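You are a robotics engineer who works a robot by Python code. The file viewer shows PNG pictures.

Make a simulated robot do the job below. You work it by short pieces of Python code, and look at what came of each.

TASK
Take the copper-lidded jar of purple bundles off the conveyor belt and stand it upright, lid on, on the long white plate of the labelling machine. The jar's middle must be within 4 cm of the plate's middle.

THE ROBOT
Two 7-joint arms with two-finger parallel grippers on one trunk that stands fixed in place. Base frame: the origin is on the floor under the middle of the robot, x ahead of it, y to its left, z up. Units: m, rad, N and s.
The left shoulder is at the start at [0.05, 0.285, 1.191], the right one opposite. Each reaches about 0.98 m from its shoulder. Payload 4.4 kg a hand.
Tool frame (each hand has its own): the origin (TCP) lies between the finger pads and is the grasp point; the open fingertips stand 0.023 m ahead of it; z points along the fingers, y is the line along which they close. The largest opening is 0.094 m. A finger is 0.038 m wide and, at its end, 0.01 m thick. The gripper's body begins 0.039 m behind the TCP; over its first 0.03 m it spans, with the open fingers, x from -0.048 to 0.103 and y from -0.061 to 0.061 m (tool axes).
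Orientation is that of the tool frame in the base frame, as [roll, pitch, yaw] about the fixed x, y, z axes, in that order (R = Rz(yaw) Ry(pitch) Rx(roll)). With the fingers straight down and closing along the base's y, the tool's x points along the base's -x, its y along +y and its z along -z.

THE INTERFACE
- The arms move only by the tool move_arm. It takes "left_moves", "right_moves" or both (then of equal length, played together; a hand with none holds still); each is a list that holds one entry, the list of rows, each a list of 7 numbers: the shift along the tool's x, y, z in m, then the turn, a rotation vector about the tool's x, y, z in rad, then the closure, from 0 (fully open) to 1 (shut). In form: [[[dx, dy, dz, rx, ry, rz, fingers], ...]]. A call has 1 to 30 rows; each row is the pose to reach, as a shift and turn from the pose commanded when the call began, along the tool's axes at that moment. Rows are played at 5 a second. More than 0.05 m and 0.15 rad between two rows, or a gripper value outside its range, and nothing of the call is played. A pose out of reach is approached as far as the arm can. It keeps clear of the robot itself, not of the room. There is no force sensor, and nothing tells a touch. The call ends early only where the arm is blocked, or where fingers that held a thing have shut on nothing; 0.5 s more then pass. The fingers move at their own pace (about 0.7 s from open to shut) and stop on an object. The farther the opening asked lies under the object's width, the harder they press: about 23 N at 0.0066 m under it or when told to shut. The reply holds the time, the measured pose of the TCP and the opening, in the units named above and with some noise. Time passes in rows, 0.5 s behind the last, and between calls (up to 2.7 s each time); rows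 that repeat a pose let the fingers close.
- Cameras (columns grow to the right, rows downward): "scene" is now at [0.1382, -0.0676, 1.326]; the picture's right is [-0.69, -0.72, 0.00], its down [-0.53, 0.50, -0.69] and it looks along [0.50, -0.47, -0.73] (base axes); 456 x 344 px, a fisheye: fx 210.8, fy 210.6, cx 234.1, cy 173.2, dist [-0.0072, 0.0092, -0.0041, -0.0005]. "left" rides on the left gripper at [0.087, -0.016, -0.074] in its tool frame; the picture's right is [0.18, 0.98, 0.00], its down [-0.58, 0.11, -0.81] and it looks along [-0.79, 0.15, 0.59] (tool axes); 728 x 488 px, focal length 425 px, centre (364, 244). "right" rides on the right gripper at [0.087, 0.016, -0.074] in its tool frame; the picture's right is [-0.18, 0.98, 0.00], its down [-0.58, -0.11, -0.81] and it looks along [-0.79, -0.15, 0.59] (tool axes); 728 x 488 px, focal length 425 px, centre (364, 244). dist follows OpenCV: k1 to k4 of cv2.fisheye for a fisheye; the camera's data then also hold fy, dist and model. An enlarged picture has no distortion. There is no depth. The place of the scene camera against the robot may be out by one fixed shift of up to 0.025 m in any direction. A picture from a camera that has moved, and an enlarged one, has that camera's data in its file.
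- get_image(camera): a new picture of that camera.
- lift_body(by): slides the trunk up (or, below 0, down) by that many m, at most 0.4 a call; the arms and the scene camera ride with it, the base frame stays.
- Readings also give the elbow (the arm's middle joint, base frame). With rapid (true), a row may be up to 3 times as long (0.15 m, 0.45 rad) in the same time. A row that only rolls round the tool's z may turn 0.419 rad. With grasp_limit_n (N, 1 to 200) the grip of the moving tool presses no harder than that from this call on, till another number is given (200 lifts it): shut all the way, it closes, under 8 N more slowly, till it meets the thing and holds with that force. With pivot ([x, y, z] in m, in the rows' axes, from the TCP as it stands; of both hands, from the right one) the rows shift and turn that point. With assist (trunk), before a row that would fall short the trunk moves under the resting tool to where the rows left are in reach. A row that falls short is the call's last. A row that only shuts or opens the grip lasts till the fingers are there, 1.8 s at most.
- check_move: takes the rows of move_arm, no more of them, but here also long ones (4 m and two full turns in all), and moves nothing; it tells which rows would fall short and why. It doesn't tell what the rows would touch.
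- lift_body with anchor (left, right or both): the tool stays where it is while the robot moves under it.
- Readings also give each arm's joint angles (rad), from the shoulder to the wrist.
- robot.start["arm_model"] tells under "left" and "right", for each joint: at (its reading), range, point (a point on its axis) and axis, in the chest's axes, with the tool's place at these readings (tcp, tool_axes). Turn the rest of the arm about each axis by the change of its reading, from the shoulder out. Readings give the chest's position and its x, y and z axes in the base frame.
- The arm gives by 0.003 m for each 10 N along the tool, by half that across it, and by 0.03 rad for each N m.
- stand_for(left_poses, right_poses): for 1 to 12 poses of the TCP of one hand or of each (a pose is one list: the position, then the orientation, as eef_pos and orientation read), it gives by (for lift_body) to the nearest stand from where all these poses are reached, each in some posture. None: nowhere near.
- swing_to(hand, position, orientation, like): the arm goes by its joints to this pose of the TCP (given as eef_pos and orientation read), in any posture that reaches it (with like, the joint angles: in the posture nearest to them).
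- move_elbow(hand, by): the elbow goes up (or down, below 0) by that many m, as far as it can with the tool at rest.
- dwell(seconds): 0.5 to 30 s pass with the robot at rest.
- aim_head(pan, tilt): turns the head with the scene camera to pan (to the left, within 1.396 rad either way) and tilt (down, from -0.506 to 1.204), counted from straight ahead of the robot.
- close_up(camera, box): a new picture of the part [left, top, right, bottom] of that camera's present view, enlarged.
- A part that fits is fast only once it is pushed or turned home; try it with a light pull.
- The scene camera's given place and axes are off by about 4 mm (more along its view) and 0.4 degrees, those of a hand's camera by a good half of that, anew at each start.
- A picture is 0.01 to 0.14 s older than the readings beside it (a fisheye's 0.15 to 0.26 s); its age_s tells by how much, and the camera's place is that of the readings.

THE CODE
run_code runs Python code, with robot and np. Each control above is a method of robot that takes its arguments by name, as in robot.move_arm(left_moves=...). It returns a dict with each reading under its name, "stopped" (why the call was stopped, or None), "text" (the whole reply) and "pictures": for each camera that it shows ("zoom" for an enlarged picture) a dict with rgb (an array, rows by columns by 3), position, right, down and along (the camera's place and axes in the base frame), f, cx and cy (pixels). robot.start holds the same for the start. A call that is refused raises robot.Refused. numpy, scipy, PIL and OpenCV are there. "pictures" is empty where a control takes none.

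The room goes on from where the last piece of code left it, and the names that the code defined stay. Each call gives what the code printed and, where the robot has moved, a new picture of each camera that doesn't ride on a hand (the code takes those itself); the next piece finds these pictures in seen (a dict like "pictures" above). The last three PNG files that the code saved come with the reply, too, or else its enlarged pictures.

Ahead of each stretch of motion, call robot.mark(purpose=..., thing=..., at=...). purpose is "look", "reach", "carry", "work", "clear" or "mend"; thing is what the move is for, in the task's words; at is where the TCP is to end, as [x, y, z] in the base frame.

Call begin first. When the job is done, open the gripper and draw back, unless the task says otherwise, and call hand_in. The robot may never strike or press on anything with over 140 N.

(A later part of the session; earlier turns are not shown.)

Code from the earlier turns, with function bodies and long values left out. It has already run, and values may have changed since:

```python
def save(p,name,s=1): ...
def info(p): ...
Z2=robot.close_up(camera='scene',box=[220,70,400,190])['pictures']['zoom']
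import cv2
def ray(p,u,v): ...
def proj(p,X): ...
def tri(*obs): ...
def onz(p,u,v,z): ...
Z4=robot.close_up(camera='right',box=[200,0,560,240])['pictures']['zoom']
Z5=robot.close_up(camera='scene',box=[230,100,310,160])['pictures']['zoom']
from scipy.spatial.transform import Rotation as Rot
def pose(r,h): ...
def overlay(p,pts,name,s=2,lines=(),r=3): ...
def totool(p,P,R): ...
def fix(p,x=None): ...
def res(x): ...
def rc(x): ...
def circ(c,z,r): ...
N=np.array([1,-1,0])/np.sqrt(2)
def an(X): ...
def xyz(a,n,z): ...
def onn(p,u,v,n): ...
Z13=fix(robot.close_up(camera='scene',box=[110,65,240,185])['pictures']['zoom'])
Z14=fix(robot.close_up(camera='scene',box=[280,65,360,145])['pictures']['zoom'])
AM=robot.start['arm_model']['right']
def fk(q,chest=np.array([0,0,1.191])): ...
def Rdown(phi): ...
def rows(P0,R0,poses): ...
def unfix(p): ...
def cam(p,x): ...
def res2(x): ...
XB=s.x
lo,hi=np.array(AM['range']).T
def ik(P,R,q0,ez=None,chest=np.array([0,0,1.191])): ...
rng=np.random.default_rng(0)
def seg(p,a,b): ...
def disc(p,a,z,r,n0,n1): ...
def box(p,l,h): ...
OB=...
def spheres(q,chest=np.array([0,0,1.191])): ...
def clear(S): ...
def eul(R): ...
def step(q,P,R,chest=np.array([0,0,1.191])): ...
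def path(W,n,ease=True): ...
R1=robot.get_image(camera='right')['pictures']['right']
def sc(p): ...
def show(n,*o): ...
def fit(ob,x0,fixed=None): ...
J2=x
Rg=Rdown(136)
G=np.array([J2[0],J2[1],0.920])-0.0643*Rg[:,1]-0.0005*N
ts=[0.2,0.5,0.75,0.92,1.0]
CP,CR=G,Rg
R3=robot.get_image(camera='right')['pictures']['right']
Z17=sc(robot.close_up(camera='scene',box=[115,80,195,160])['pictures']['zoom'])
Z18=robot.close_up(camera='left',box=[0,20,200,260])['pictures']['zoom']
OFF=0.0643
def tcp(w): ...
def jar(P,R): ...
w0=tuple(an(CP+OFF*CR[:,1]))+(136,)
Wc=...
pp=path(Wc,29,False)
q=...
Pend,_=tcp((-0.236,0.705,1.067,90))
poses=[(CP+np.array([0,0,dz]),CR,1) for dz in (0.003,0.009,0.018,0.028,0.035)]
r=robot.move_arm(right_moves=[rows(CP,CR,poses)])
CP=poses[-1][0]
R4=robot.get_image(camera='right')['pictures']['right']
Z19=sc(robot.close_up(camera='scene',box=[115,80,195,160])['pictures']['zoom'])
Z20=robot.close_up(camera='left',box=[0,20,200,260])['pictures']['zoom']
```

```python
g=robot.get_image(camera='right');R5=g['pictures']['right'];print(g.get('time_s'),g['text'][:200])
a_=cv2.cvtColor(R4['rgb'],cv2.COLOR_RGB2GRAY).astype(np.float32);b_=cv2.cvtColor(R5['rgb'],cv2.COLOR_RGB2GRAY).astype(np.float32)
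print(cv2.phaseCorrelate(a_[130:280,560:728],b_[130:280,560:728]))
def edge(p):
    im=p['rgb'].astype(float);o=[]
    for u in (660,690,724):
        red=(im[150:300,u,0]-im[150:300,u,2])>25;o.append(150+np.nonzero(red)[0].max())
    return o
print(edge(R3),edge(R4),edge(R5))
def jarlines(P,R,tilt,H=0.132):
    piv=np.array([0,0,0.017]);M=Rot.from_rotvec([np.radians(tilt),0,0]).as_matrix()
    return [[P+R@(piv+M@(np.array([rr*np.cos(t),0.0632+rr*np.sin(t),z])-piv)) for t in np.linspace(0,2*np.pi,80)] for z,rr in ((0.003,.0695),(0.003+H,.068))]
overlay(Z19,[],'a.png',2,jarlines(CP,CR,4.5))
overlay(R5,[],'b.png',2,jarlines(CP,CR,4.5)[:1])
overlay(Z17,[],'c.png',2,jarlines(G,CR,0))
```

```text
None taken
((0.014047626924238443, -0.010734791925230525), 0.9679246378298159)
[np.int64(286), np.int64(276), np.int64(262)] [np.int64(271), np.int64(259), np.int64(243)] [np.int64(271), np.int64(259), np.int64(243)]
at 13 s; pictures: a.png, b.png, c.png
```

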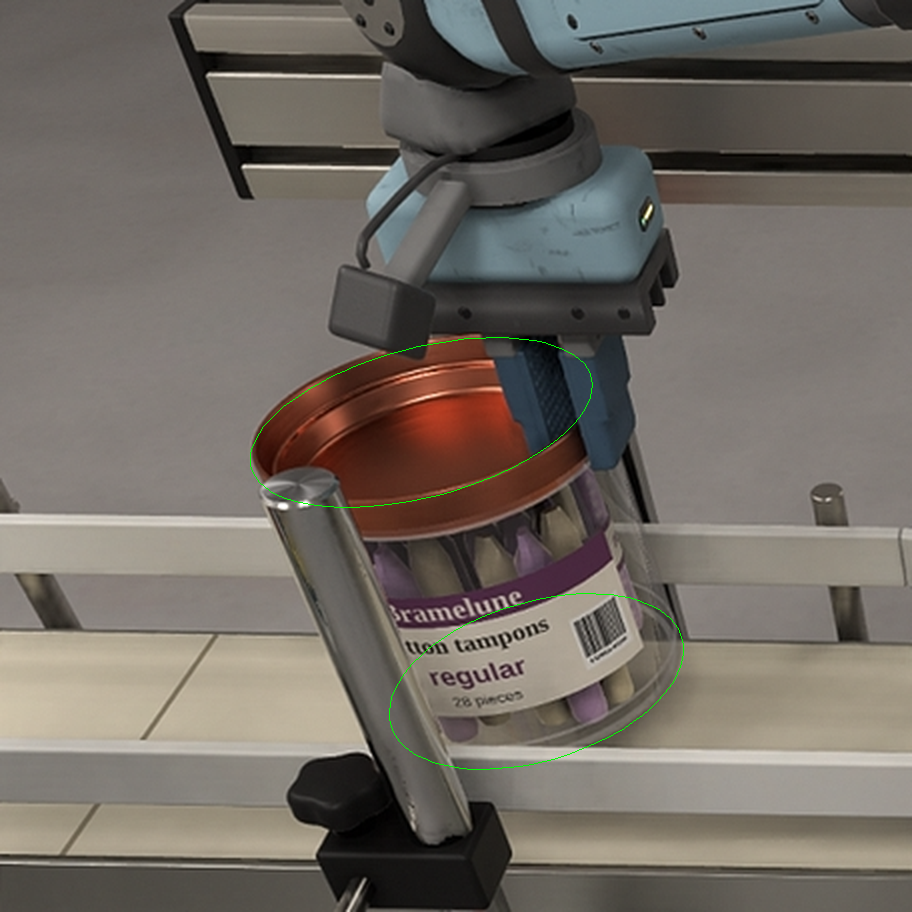

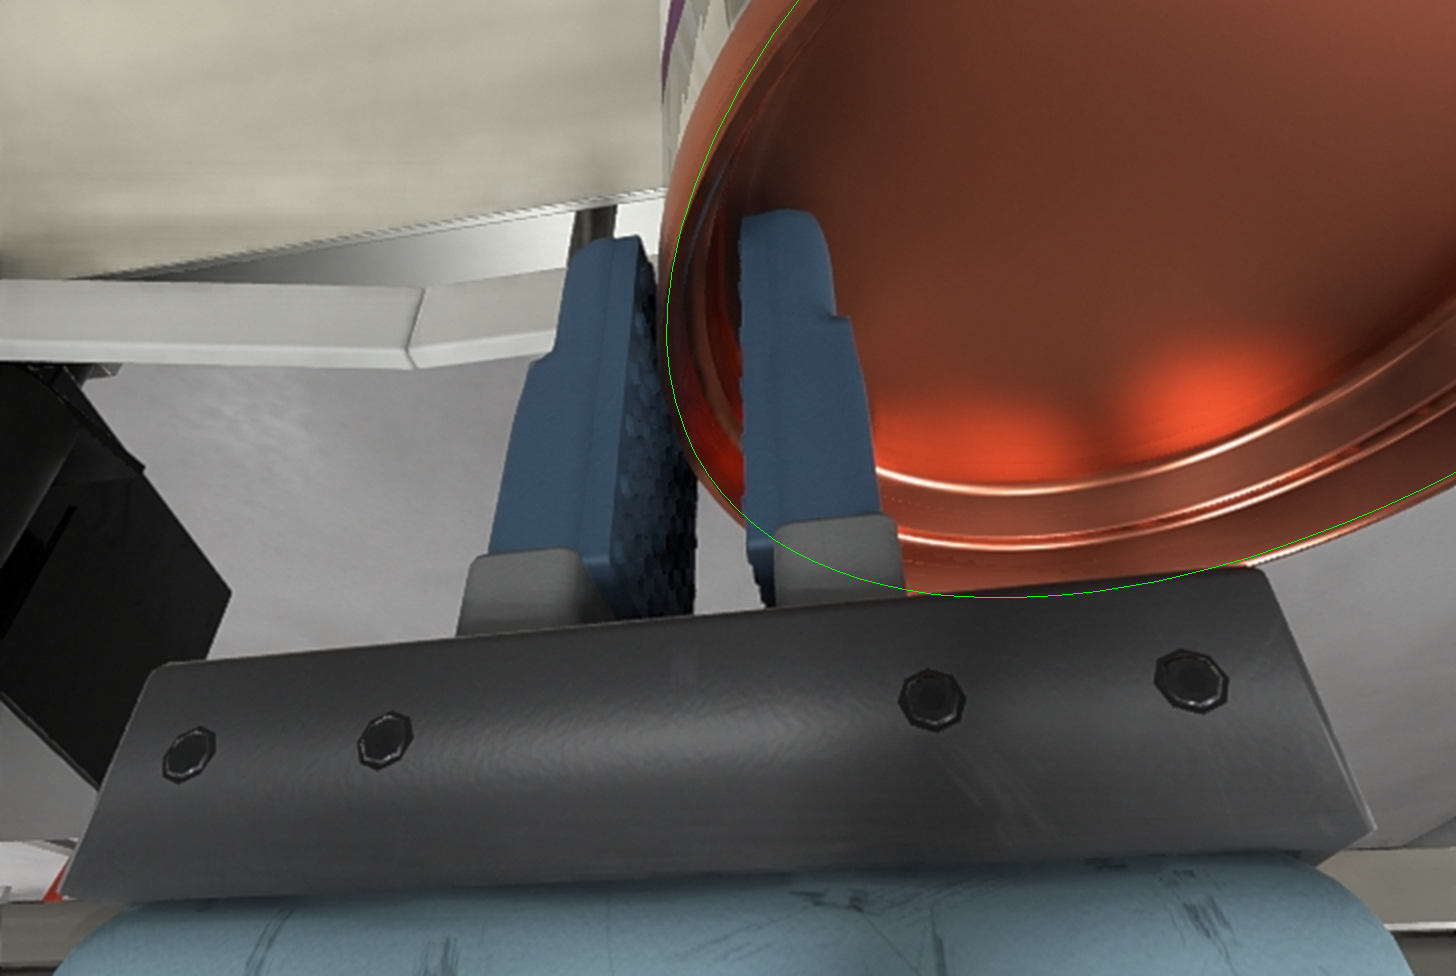

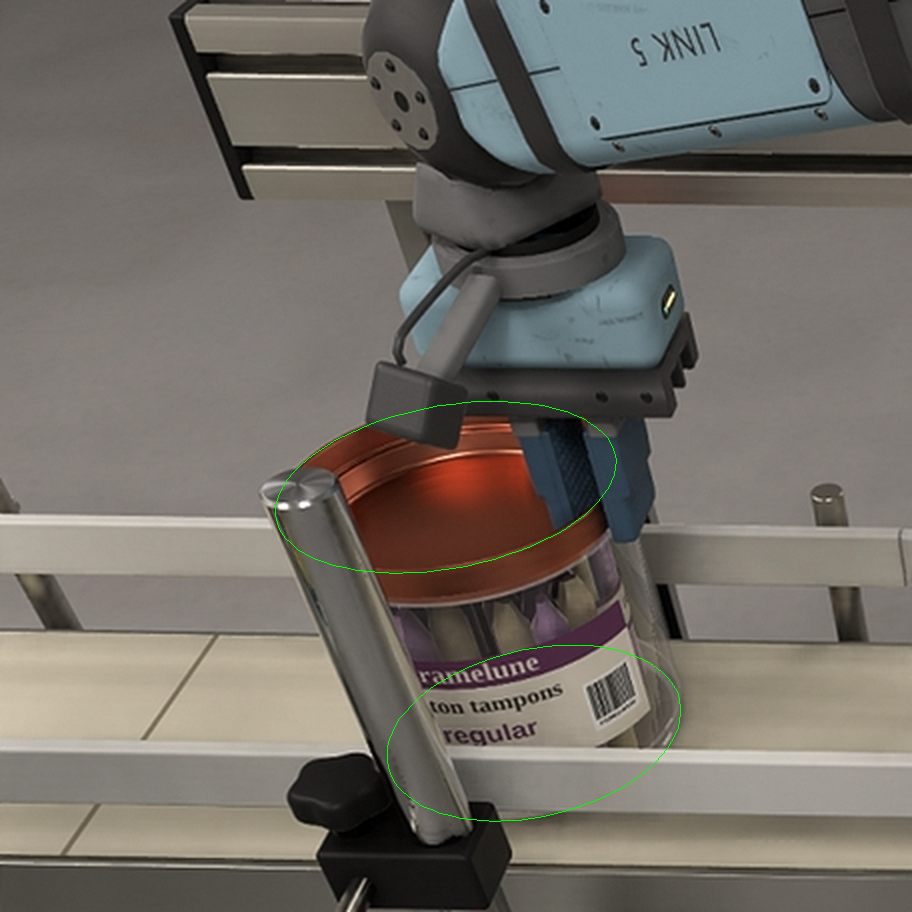

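```python
def tcp2(w,lv):
    P,R=tcp(w);R2=R@Rot.from_rotvec([-np.radians(lv),0,0]).as_matrix();piv=np.array([0,0,0.017])
    return P+R@piv-R2@piv,R2
def jar2(P,R,tilt=4):
    t,b=[np.array(l)[::3] for l in jarlines(P,R,tilt)]
    return [(p,0.0,'jar') for s in np.linspace(0,1,8) for p in t+s*(b-t)]
Wc=[(w0[0],w0[1],0.955,136),(0.410,0.812,0.997,128),(0.365,0.782,1.018,112),(0.285,0.728,1.045,102),(0.20,0.64,1.095,100),(0.03,0.585,1.115,100),(-0.12,0.61,1.115,97),(-0.215,0.665,1.105,92)]
pp=path(Wc,30,True)
lv=4*np.clip((np.arange(30)-8)/12,0,1)
poses=[(*tcp2(w,l),1) for w,l in zip(pp,lv)]
q=np.array(r['right_joint angles']);c1=[];c2=[]
for P,R,_ in poses:
    q,e=step(q,P,R);c1.append(clear(spheres(q))[0]);c2.append(clear(jar2(P,R))[0])
print(min(c1),[c[0] for c in c2])
mv=rows(CP,CR,poses)
ck=robot.check_move(right_moves=[mv])['text'];print(ck)
assert ck=='every row is in reach' and min(c1)[0]>0.012 and min(c2)[0]>0.01
r=robot.move_arm(right_moves=[mv]);CP,CR=poses[-1][:2];print(r['text'])
print(an(r['right_eef_pos']),an(CP))
R6=robot.get_image(camera='right')['pictures']['right'];save(R6,'r6.png',2);print(edge(R6))
Z21=sc(robot.close_up(camera='scene',box=[240,60,390,170])['pictures']['zoom'])
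overlay(Z21,[],'z21.png',2,jarlines(CP,CR,4))
```

```text
(0.014, 'reel', 'fore') [0.017, 0.015, 0.016, 0.022, 0.027, 0.032, 0.034, 0.028, 0.03, 0.036, 0.046, 0.059, 0.051, 0.048, 0.052, 0.056, 0.055, 0.05, 0.047, 0.042, 0.044, 0.048, 0.048, 0.048, 0.047, 0.045, 0.043, 0.041, 0.039, 0.038]
every row is in reach
time_s: 19.8
left_eef_pos: [0.5899, -0.0339, 1.1657]
left_orientation: [3.14, 0.0, -3.139]
left_gripper_width: 0.0941
left_joint angles: [1.478, 0.101, -1.107, 1.447, 1.41, -2.007, 1.29]
left_elbow: [0.4664, 0.3114, 1.1621]
right_eef_pos: [0.2541, -0.6239, 1.1054]
right_orientation: [3.07, -0.006, 1.609]
right_gripper_width: 0.0123
right_joint angles: [1.733, 2.105, -1.45, 2.229, -1.477, 1.756, -1.475]
right_elbow: [-0.1427, -0.6569, 1.1663]
right joints allow a turn about the tool's z of: [4.363, -1.396]
trunk travel left (down, up): [-0.27, 0.294]
chest position: [0.0004, 0.0001, 1.1923]
chest axes: [[1.0, 0.0, -0.0002], [0.0, 1.0, 0.0002], [0.0002, -0.0002, 1.0]]
head pan, tilt: [-0.763, 0.815]
[-0.2615  0.6208  1.1054] [-0.2629  0.6203  1.105 ]
[np.int64(269), np.int64(257), np.int64(240)]
at 20 s; pictures: scene, r6.png, z21.png
```

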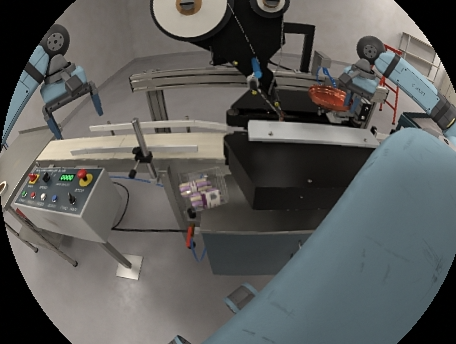

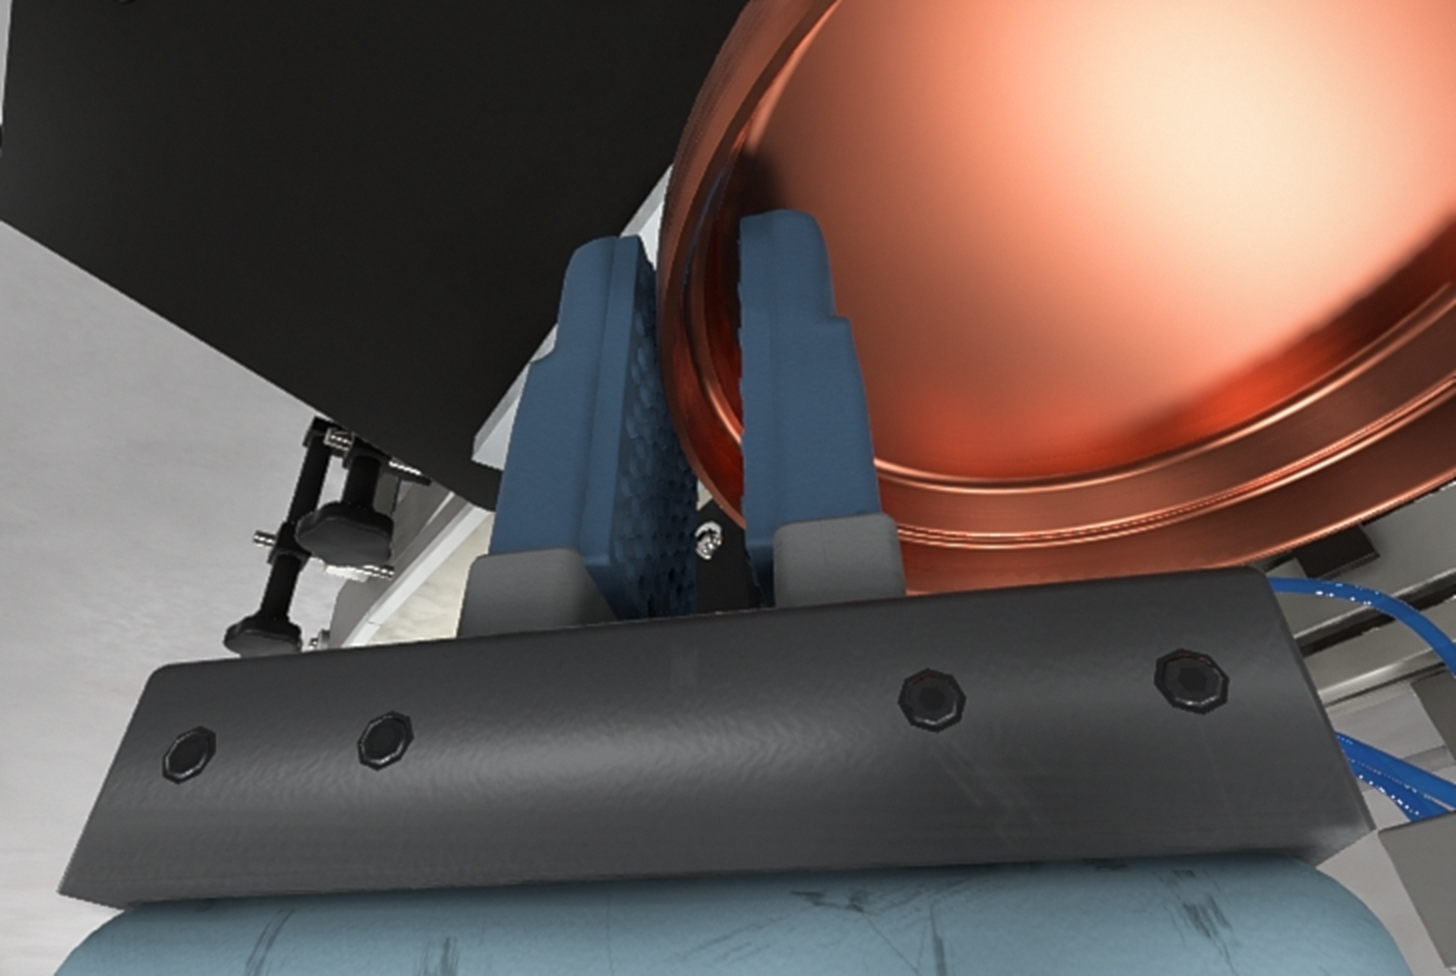

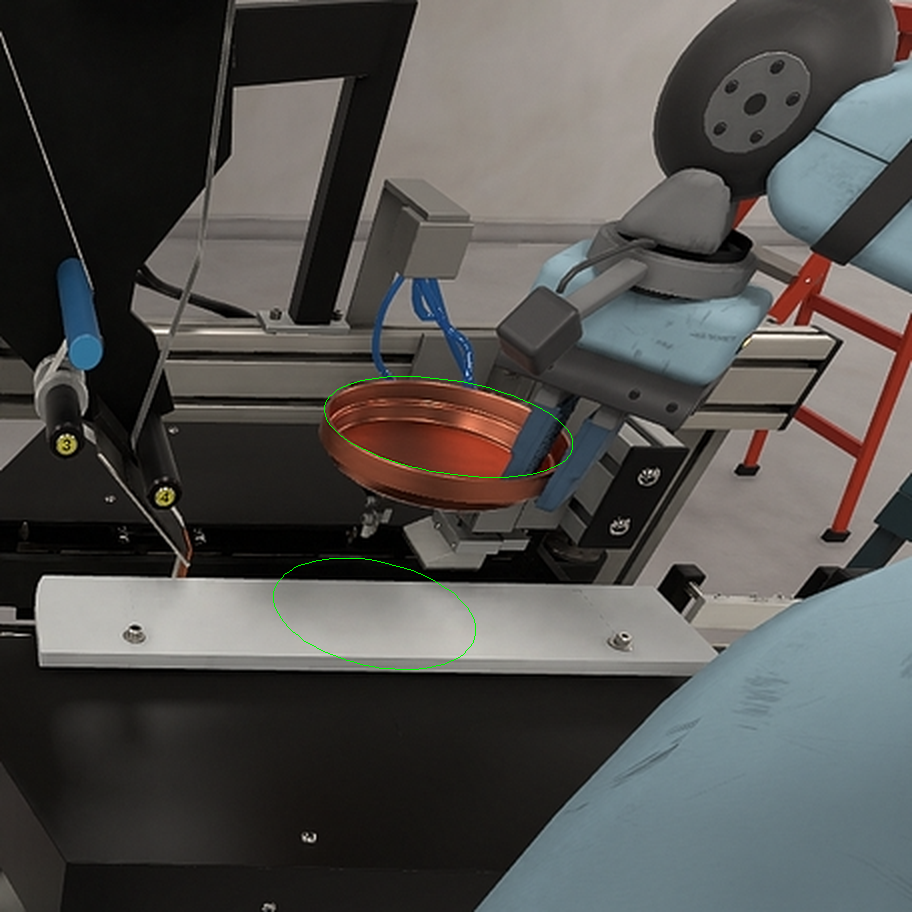

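```python
def scn(p):
    return fix(p,XB[:6])
S1=scn(robot.get_image(camera='scene')['pictures']['scene']);save(S1,'s1.png',3)
Z22=scn(robot.close_up(camera='scene',box=[165,150,245,230])['pictures']['zoom']);save(Z22,'z22.png',2);info(Z22)
L1=robot.get_image(camera='left')['pictures']['left'];save(L1,'l1.png')
```

```text
{'position': [0.128, -0.0529, 1.3303], 'right': [-0.6909, -0.7229, 0.0034], 'down': [-0.5256, 0.4992, -0.6889], 'along': [0.4963, -0.4777, -0.7249], 'f': 1133.2, 'cx': 395.7, 'cy': 129.7, 'age_s': 0.238}
at 20 s; pictures: s1.png, z22.png, l1.png
```

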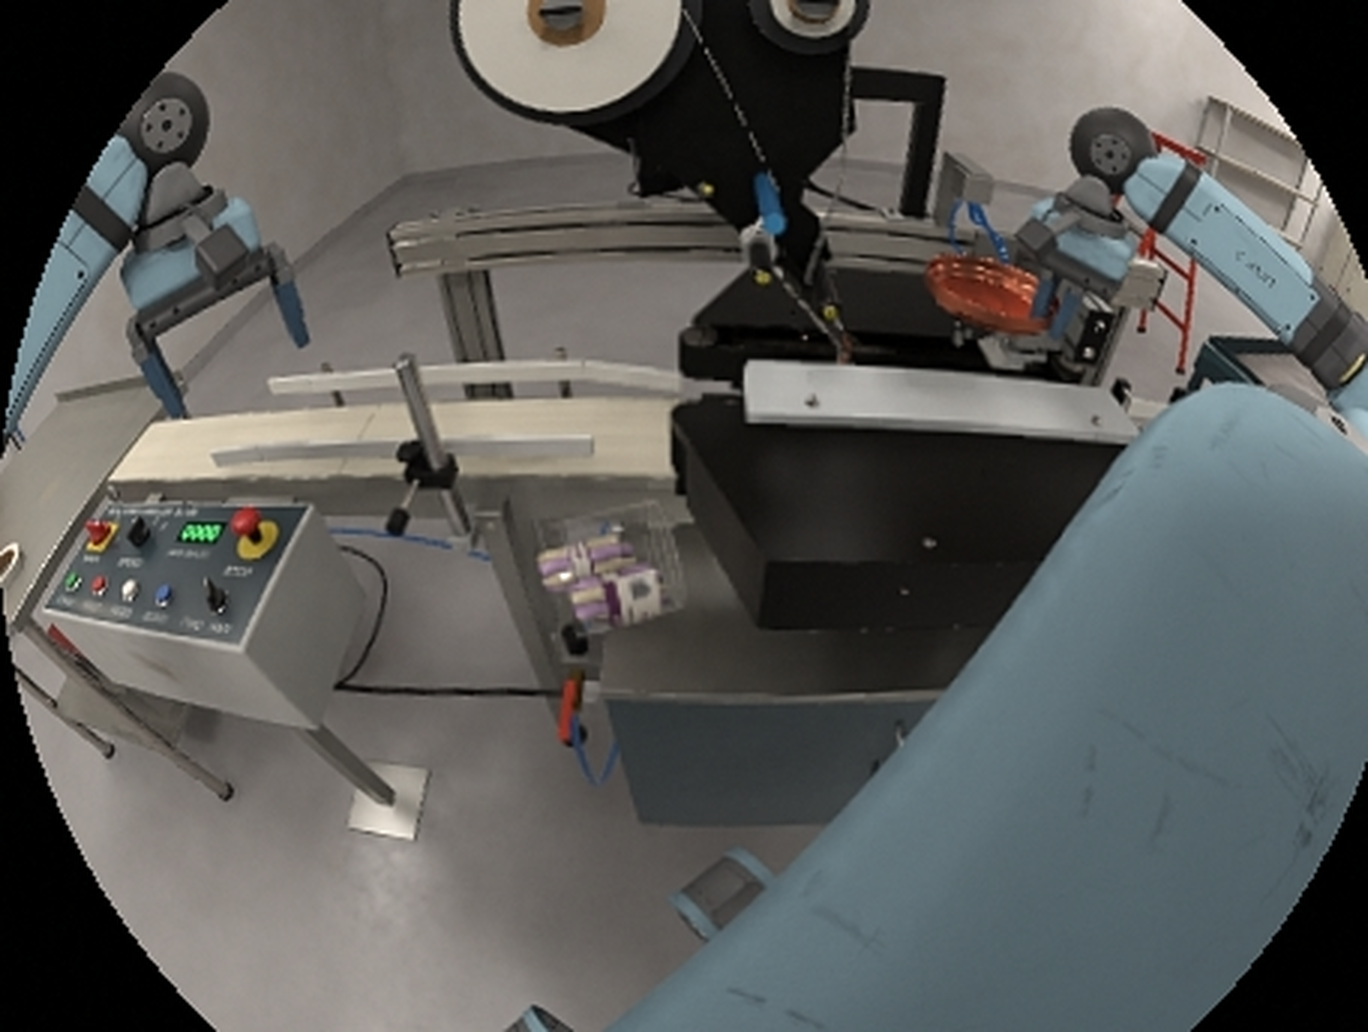

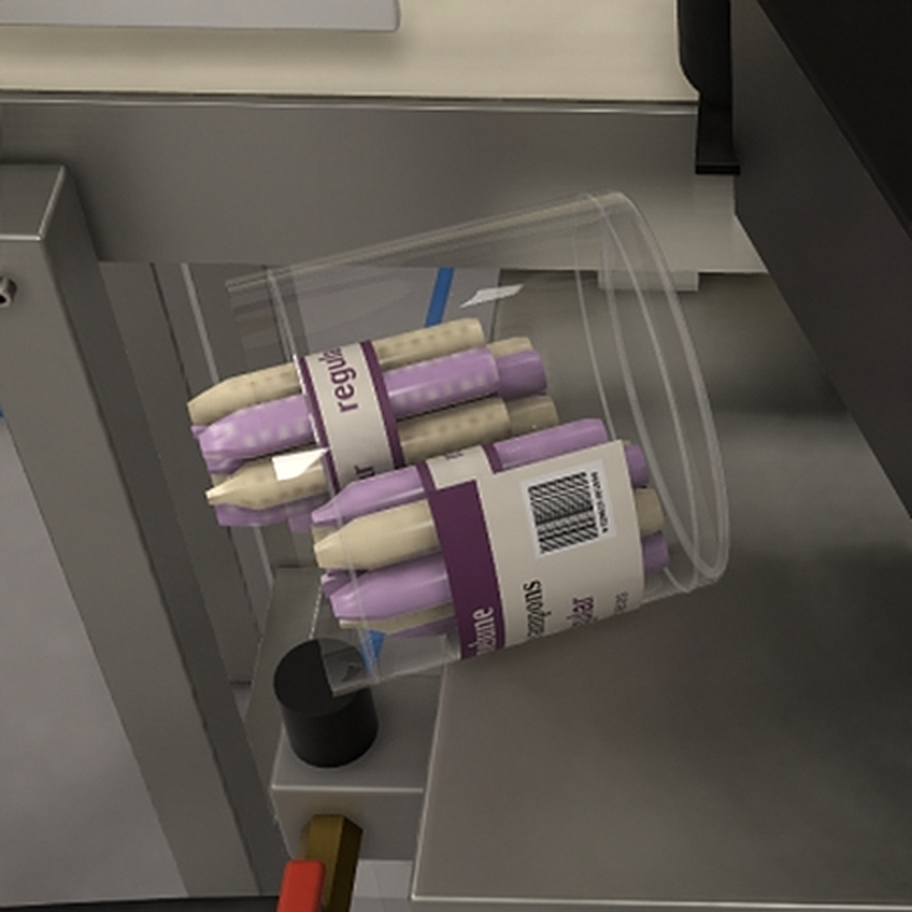

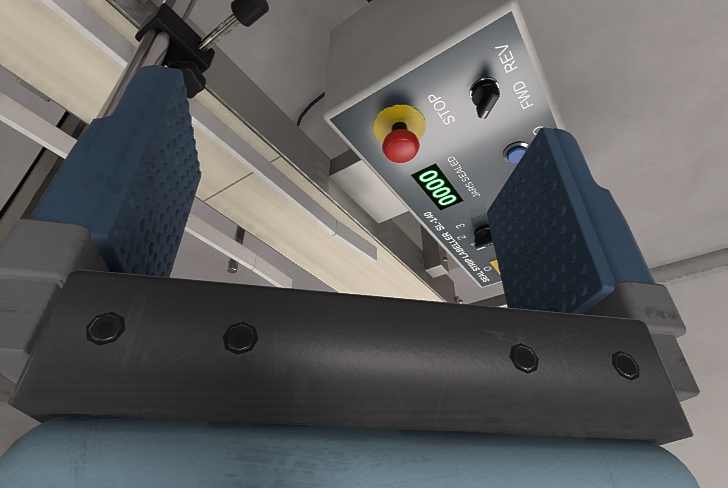

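```python
def plane(p,u1,u2):
    o,d1=ray(p,*u1);_,d2=ray(p,*u2);n=np.cross(d1,d2);return o,n/np.linalg.norm(n)
o,nn=plane(Z22,(500/2,270/2),(412/2,898/2))
for uv in [(795/2,0),(783/2,92/2)]:
    o2,d=ray(R1,*uv);print('deck edge',an(o2+d*((o-o2)@nn)/(d@nn)))
for z in (0.62,0.66,0.70): print(z,[an(onz(Z22,u/2,v/2,z)) for u,v in [(500,270),(412,898),(900,907)]])
for R_,(u1,u2) in ((.068,((227,284),(335,693))),(.067,((620,193),(722,578)))):
    o,d1=ray(Z22,u1[0]/2,u1[1]/2);_,d2=ray(Z22,u2[0]/2,u2[1]/2);m=d1+d2;m/=np.linalg.norm(m)
    D=R_/np.sin(np.arccos(d1@d2)/2);print(D,an(o+m*D))
Z23=scn(robot.close_up(camera='scene',box=[177,162,233,218])['pictures']['zoom'])
im=Z23['rgb'].astype(float)
for k in range(7): im+=robot.close_up(camera='scene',box=[177,162,233,218])['pictures']['zoom']['rgb']
im/=8
Z23['rgb']=np.clip((im-45)*2.0,0,255).astype(np.uint8);save(Z23,'z23.png',3)
Z24=scn(robot.close_up(camera='scene',box=[60,130,260,330])['pictures']['zoom']);save(Z24,'z24.png',2)
```

```text
deck edge [0.175  0.6634 0.7007]
deck edge [0.1804 0.7339 0.6752]
0.62 [array([0.1911, 0.7932, 0.62  ]), array([0.1885, 0.4992, 0.62  ]), array([0.0222, 0.4999, 0.62  ])]
0.66 [array([0.1834, 0.7557, 0.66  ]), array([0.1808, 0.4783, 0.66  ]), array([0.024, 0.479, 0.66 ])]
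0.7 [array([0.1756, 0.7182, 0.7   ]), array([0.1732, 0.4574, 0.7   ]), array([0.0257, 0.458 , 0.7   ])]
0.7541604741140586 [0.2263 0.575  0.7481]
0.7683107862779405 [0.1031 0.6239 0.7456]
at 20 s; pictures: z23.png, z24.png
```

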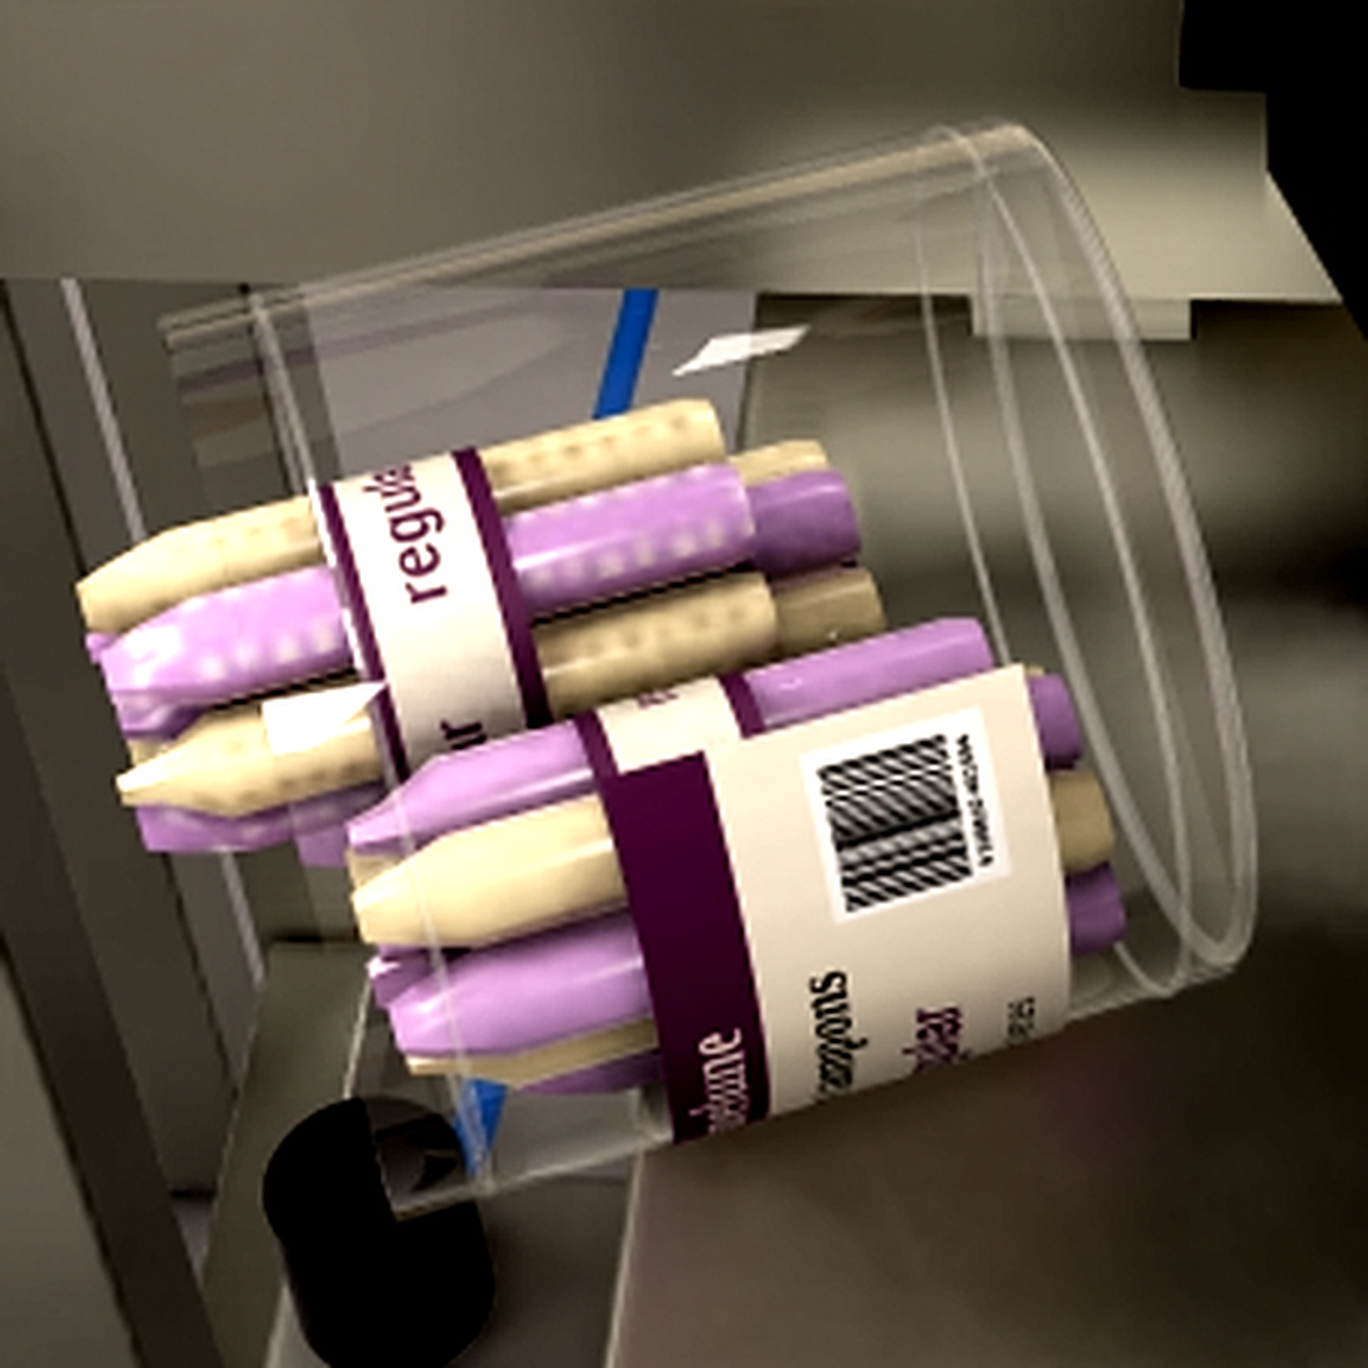

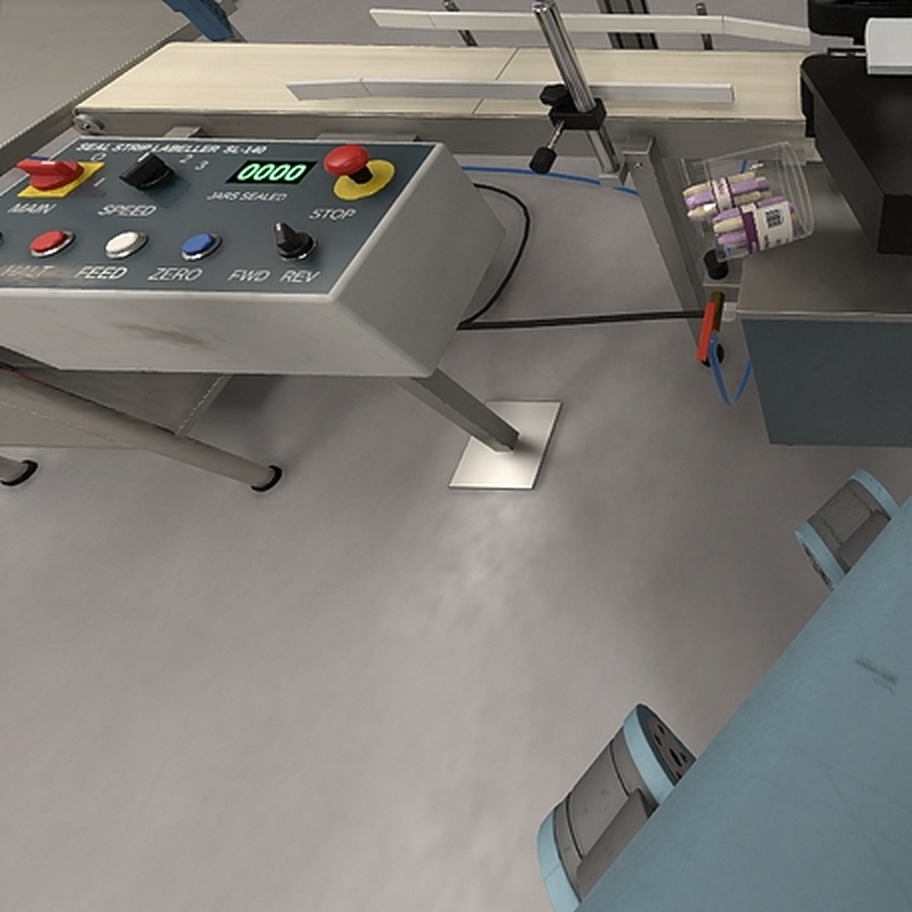

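```python
def edge3(pa,u1,u2,pb,uvs,s1=2,s2=2):
    o,nn=plane(pa,np.array(u1)/s1,np.array(u2)/s1);out=[]
    for uv in uvs:
        o2,d=ray(pb,*(np.array(uv)/s2));out.append(an(o2+d*((o-o2)@nn)/(d@nn)))
    return out
print('far edge',edge3(sc(Z5),(0,527),(195,530),R1,[(475,277),(590,286)]))
print('far edge',edge3(sc(Z13),(850,577),(912,578),R1,[(475,277),(590,286)]))
print('far edge R0',edge3(R1,(475,277),(590,286),Z4,[(440,104),(510,144)],2,1))
print('left edge R0',edge3(sc(Z2),(10,283),(66,367),Z4,[(640,20),(600,120)],1,1))
for z in (0.89,0.905,0.918):
    print(z,[an(onz(S1,u/3,v/3,z)) for u,v in [(678,425),(768,560),(1030,561),(930,542)]],[an(onz(R6,u/2,v/2,z)) for u,v in [(0,220),(470,500),(122,0)]])
Z25=scn(robot.close_up(camera='scene',box=[215,110,275,170])['pictures']['zoom'])
Z25['rgb']=(255*(Z25['rgb']/255.)**0.5).astype(np.uint8);save(Z25,'z25.png',2)
t=dict(R6);t['rgb']=(255*(R6['rgb']/255.)**0.5).astype(np.uint8);save(t,'a.png',1)
t=dict(R1);t['rgb']=(255*(R1['rgb']/255.)**0.5).astype(np.uint8);save(t,'b.png',2)
M0=xyz(0.2263,0.575,0.747);B0=xyz(0.1031,0.6239,0.747);U=(M0-B0)/np.linalg.norm(M0-B0)
def Rside(az):
    z=np.array([np.cos(np.radians(az)),np.sin(np.radians(az)),0]);y=np.array([0,0,-1.]);return np.stack([np.cross(y,z),y,z],1)
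Pg=M0+np.array([0,0,0.066])-0.018*U
for h in (0,0.08):
  for az in (247,262,275):
    sols=[];ch=np.array([0,0,1.191+h])
    for k in range(14):
        qi=np.array([1.7,.3,-2.4,1.2,-1,1.5,-1.5])+rng.normal(0,1,7)*np.array([.3,.3,.2,.3,1.5,1,1.5])
        q,e=ik(Pg,Rside(az),qi,None,ch)
        if e<1e-3 and not any(np.abs(q-s_).max()<0.4 for s_ in sols): sols.append(q)
    for q in sols: print(h,az,np.round(q,2),an(fk(q,ch)[2][3]))
```

```text
far edge [array([0.0151, 0.7269, 0.8971]), array([0.0726, 0.7246, 0.8987])]
far edge [array([0.0167, 0.722 , 0.9028]), array([0.0733, 0.7196, 0.9045])]
far edge R0 [array([0.0356, 0.7286, 0.8948]), array([0.0739, 0.7226, 0.901 ])]
left edge R0 [array([0.0799, 0.649 , 0.8999]), array([0.0999, 0.6894, 0.9017])]
0.89 [array([0.0919, 0.6931, 0.89  ]), array([2.00e-04, 4.97e-01, 8.90e-01]), array([-0.266 ,  0.4978,  0.89  ]), array([-0.161 ,  0.5218,  0.89  ])] [array([-0.5003,  0.4754,  0.89  ]), array([-0.576 ,  0.6915,  0.89  ]), array([-0.3889,  0.5   ,  0.89  ])]
0.905 [array([0.0906, 0.6738, 0.905 ]), array([0.002 , 0.4844, 0.905 ]), array([-0.2551,  0.4852,  0.905 ]), array([-0.1537,  0.5084,  0.905 ])] [array([-0.4846,  0.48  ,  0.905 ]), array([-0.5564,  0.685 ,  0.905 ]), array([-0.379 ,  0.5034,  0.905 ])]
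0.918 [array([0.0894, 0.6571, 0.918 ]), array([0.0035, 0.4735, 0.918 ]), array([-0.2457,  0.4742,  0.918 ]), array([-0.1474,  0.4968,  0.918 ])] [array([-0.471,  0.484,  0.918]), array([-0.5394,  0.6793,  0.918 ]), array([-0.3703,  0.5062,  0.918 ])]
0.08 262 [ 0.34 -0.14 -0.26  1.07  1.59  2.01 -2.99] [-0.01    0.3015  0.886 ]
0.08 275 [ 0.33  0.05 -0.59  1.2  -1.29 -2.01  0.13] [-0.0671  0.3522  0.879 ]
at 20 s; pictures: z25.png, a.png, b.png
```

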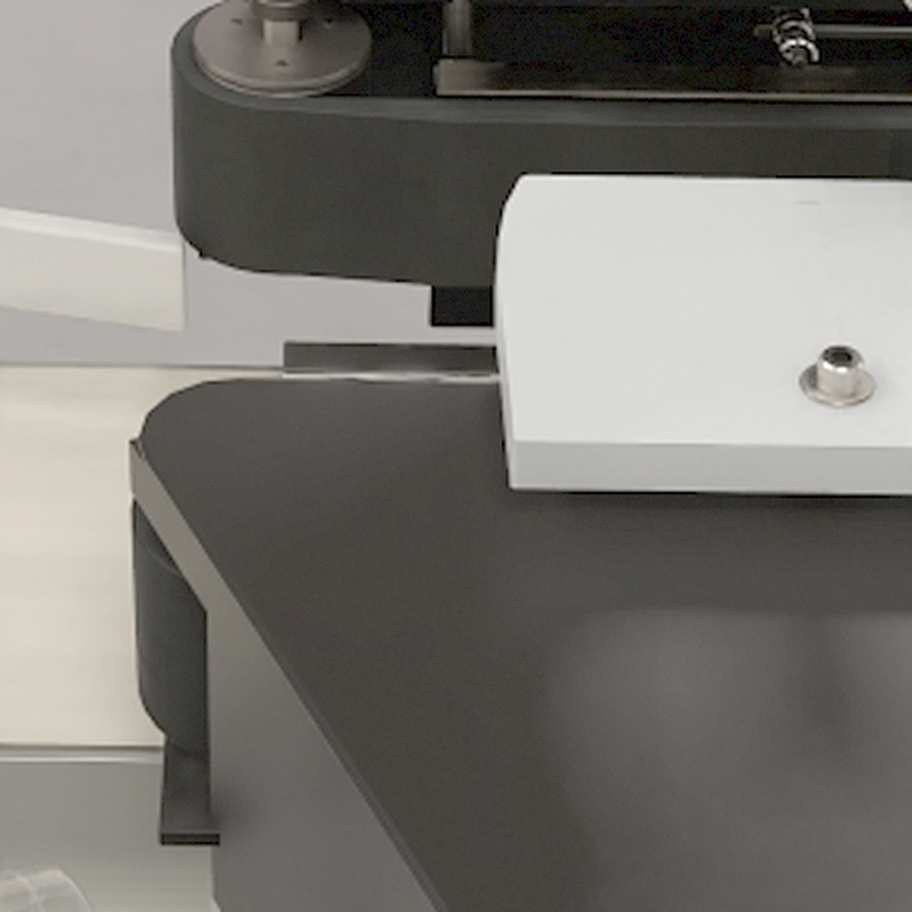

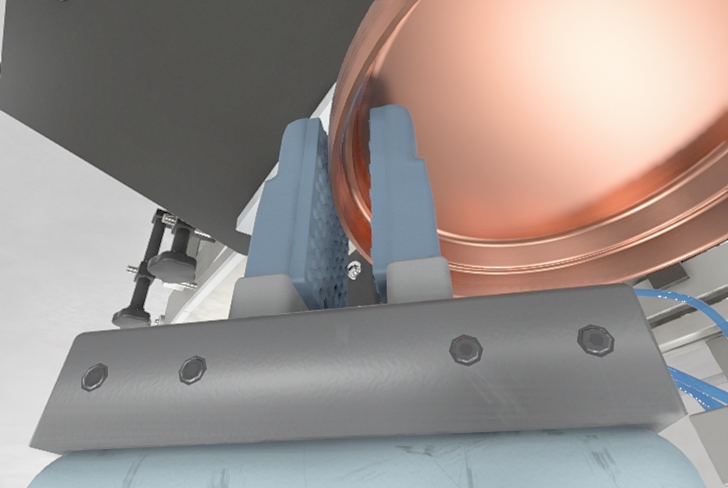

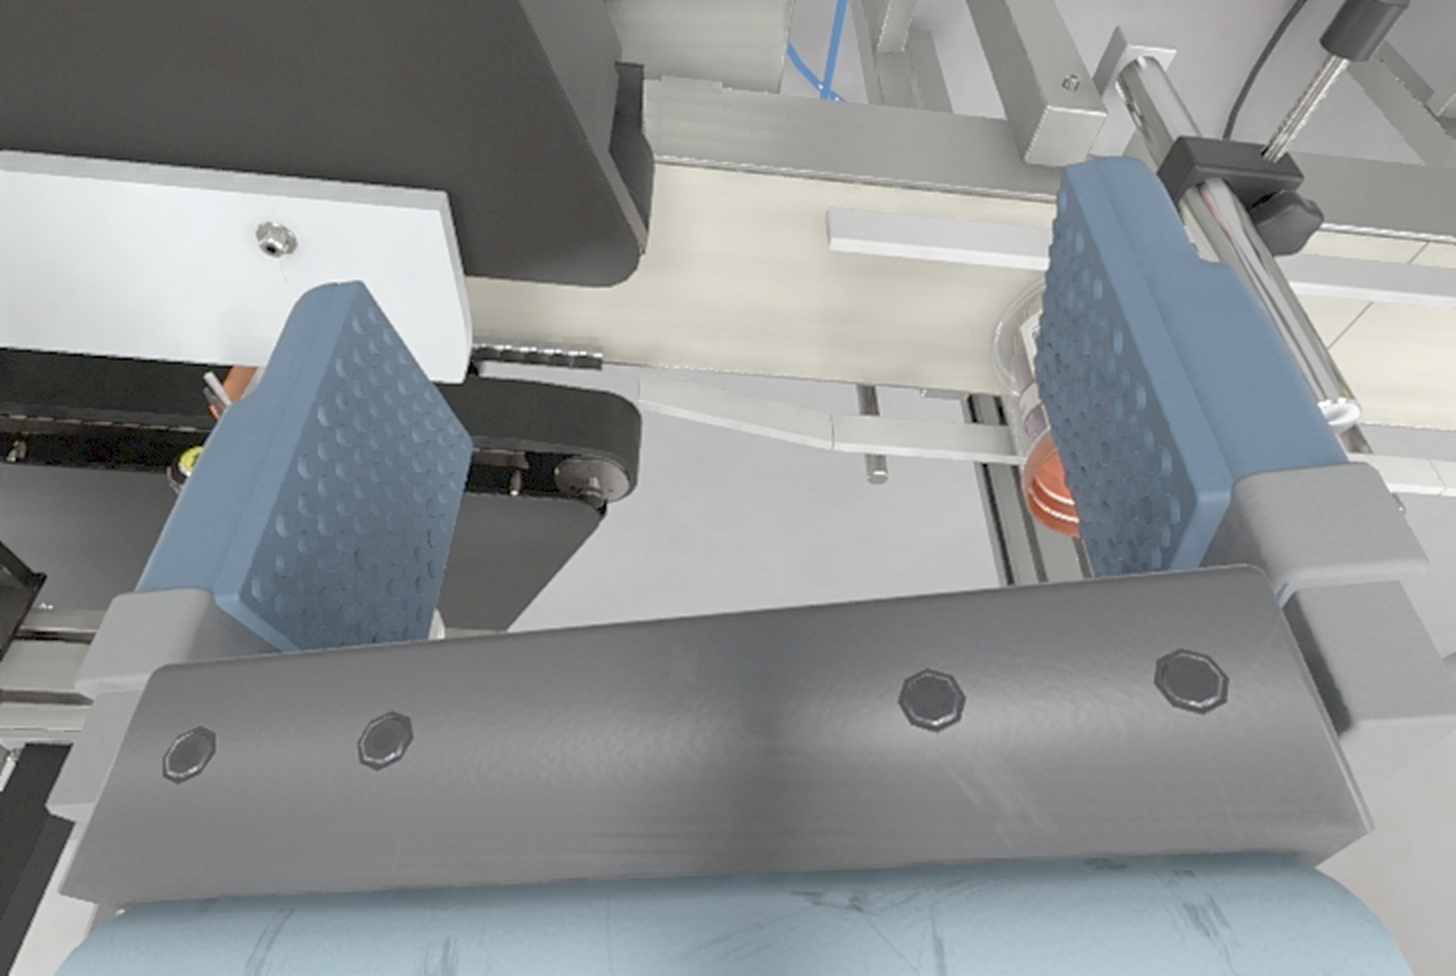

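```python
def mkfk(M):
    ps=np.array(M['point']);ax=np.array(M['axis']);ax/=np.linalg.norm(ax,axis=1)[:,None];at=np.array(M['at'])
    K=np.array([[[0,-a[2],a[1]],[a[2],0,-a[0]],[-a[1],a[0],0]] for a in ax]);K2=K@K;t0=np.array(M['tcp']);r0=np.array(M['tool_axes']).T
    def f(q,chest=np.array([0,0,1.191])):
        R=np.eye(3);t=np.array(chest,float);pts=np.zeros((7,3));axs=np.zeros((7,3));d=q-at
        for i in range(7):
            pts[i]=R@ps[i]+t;axs[i]=R@ax[i]
            R=R@(np.eye(3)+np.sin(d[i])*K[i]+(1-np.cos(d[i]))*K2[i]);t=pts[i]-R@ps[i]
        return R@t0+t,R@r0,pts,axs
    return f
fk=mkfk(AM);fkL=mkfk(robot.start['arm_model']['left'])
def ik2(F,P,R,q,ch,it=60,m=0.0):
    q=np.clip(q,lo+m,hi-m)
    for _ in range(it):
        p,r_,pts,axs=F(q,ch);e=np.r_[P-p,0.3*Rot.from_matrix(R@r_.T).as_rotvec()]
        if np.linalg.norm(e)<2e-5:break
        J=np.vstack([np.cross(axs,p-pts).T,0.3*axs.T]);act=np.ones(7)
        for k in range(3):
            Ja=J*act;dq=Ja.T@np.linalg.solve(Ja@Ja.T+1e-5*np.eye(6),e)
            bad=((q<=lo+m+1e-9)&(dq<0))|((q>=hi-m-1e-9)&(dq>0))
            if not bad.any():break
            act[bad]=0
        q=np.clip(q+dq*min(1,0.3/(np.abs(dq).max()+1e-12)),lo+m,hi-m)
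    return q,np.linalg.norm(e)
def grasp(beta,psi,depth=0.016):
    R=Rside(np.degrees(np.arctan2(-U[1],-U[0])))@Rot.from_rotvec([0,0,np.radians(beta)]).as_matrix()
    P=M0-0.0655*R[:,1]-depth*U
    return P,R@Rot.from_rotvec([0,-np.radians(psi),0]).as_matrix()
for h in (-0.1,0,0.08,0.14):
  for beta in (-25,0,25):
    for psi in (15,30,45):
        P,R=grasp(beta,psi);sols=[];ch=np.array([0,0,1.191+h])
        for k in range(30):
            q,e=ik2(fk,P,R,rng.uniform(lo,hi),ch,40,0.02)
            if e<1e-3 and not any(np.abs(q-s_).max()<0.9 for s_ in sols): sols.append(q)
        for q in sols:
            if q[5]>0 and fk(q,ch)[2][3][2]>0.98: print(h,beta,psi,an(P),np.round(q,2),an(fk(q,ch)[2][3]),an(fk(q,ch)[2][5]))
```

```text
-0.1 -25 45 [0.2216 0.6066 0.8064] [ 1.7   0.32 -2.36  1.73 -2.13  1.97 -2.32] [0.0322 0.6057 1.1289] [0.2898 0.4679 0.8548]
0 -25 30 [0.2216 0.6066 0.8064] [ 1.55  0.12 -2.54  1.4  -1.84  1.91 -2.23] [0.1025 0.5593 1.1657] [0.3249 0.4866 0.8406]
0 -25 45 [0.2216 0.6066 0.8064] [ 1.59  0.17 -2.54  1.56 -2.05  1.79 -2.2 ] [0.0867 0.5727 1.1838] [0.2898 0.4679 0.8548]
0.08 -25 30 [0.2216 0.6066 0.8064] [ 1.37  0.08 -2.55  1.2  -1.9   1.86 -2.25] [0.1073 0.5407 1.1725] [0.3249 0.4866 0.8406]
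0.08 -25 45 [0.2216 0.6066 0.8064] [ 1.18  0.35 -2.08  1.38 -2.58  1.99 -2.44] [0.003  0.5858 1.1084] [0.2898 0.4679 0.8548]
0.14 -25 15 [0.2216 0.6066 0.8064] [ 1.14  0.   -2.48  0.76 -1.86  1.98 -2.39] [0.1069 0.4929 1.1394] [0.3531 0.5136 0.8241]
0.14 -25 30 [0.2216 0.6066 0.8064] [ 1.23  0.04 -2.53  1.01 -1.96  1.82 -2.29] [0.1052 0.5171 1.1742] [0.325  0.4866 0.8406]
0.14 -25 45 [0.2216 0.6066 0.8064] [ 1.01  0.32 -1.95  1.2  -2.75  1.93 -2.51] [-0.0066  0.5565  1.1092] [0.2898 0.4679 0.8548]
0.14 -25 45 [0.2216 0.6066 0.8064] [ 0.62  0.33 -1.25  1.2   2.81  1.95 -2.93] [-0.0809  0.4885  1.0051] [0.2898 0.4679 0.8548]
at 20 s; pictures: none, as the robot has not moved
```

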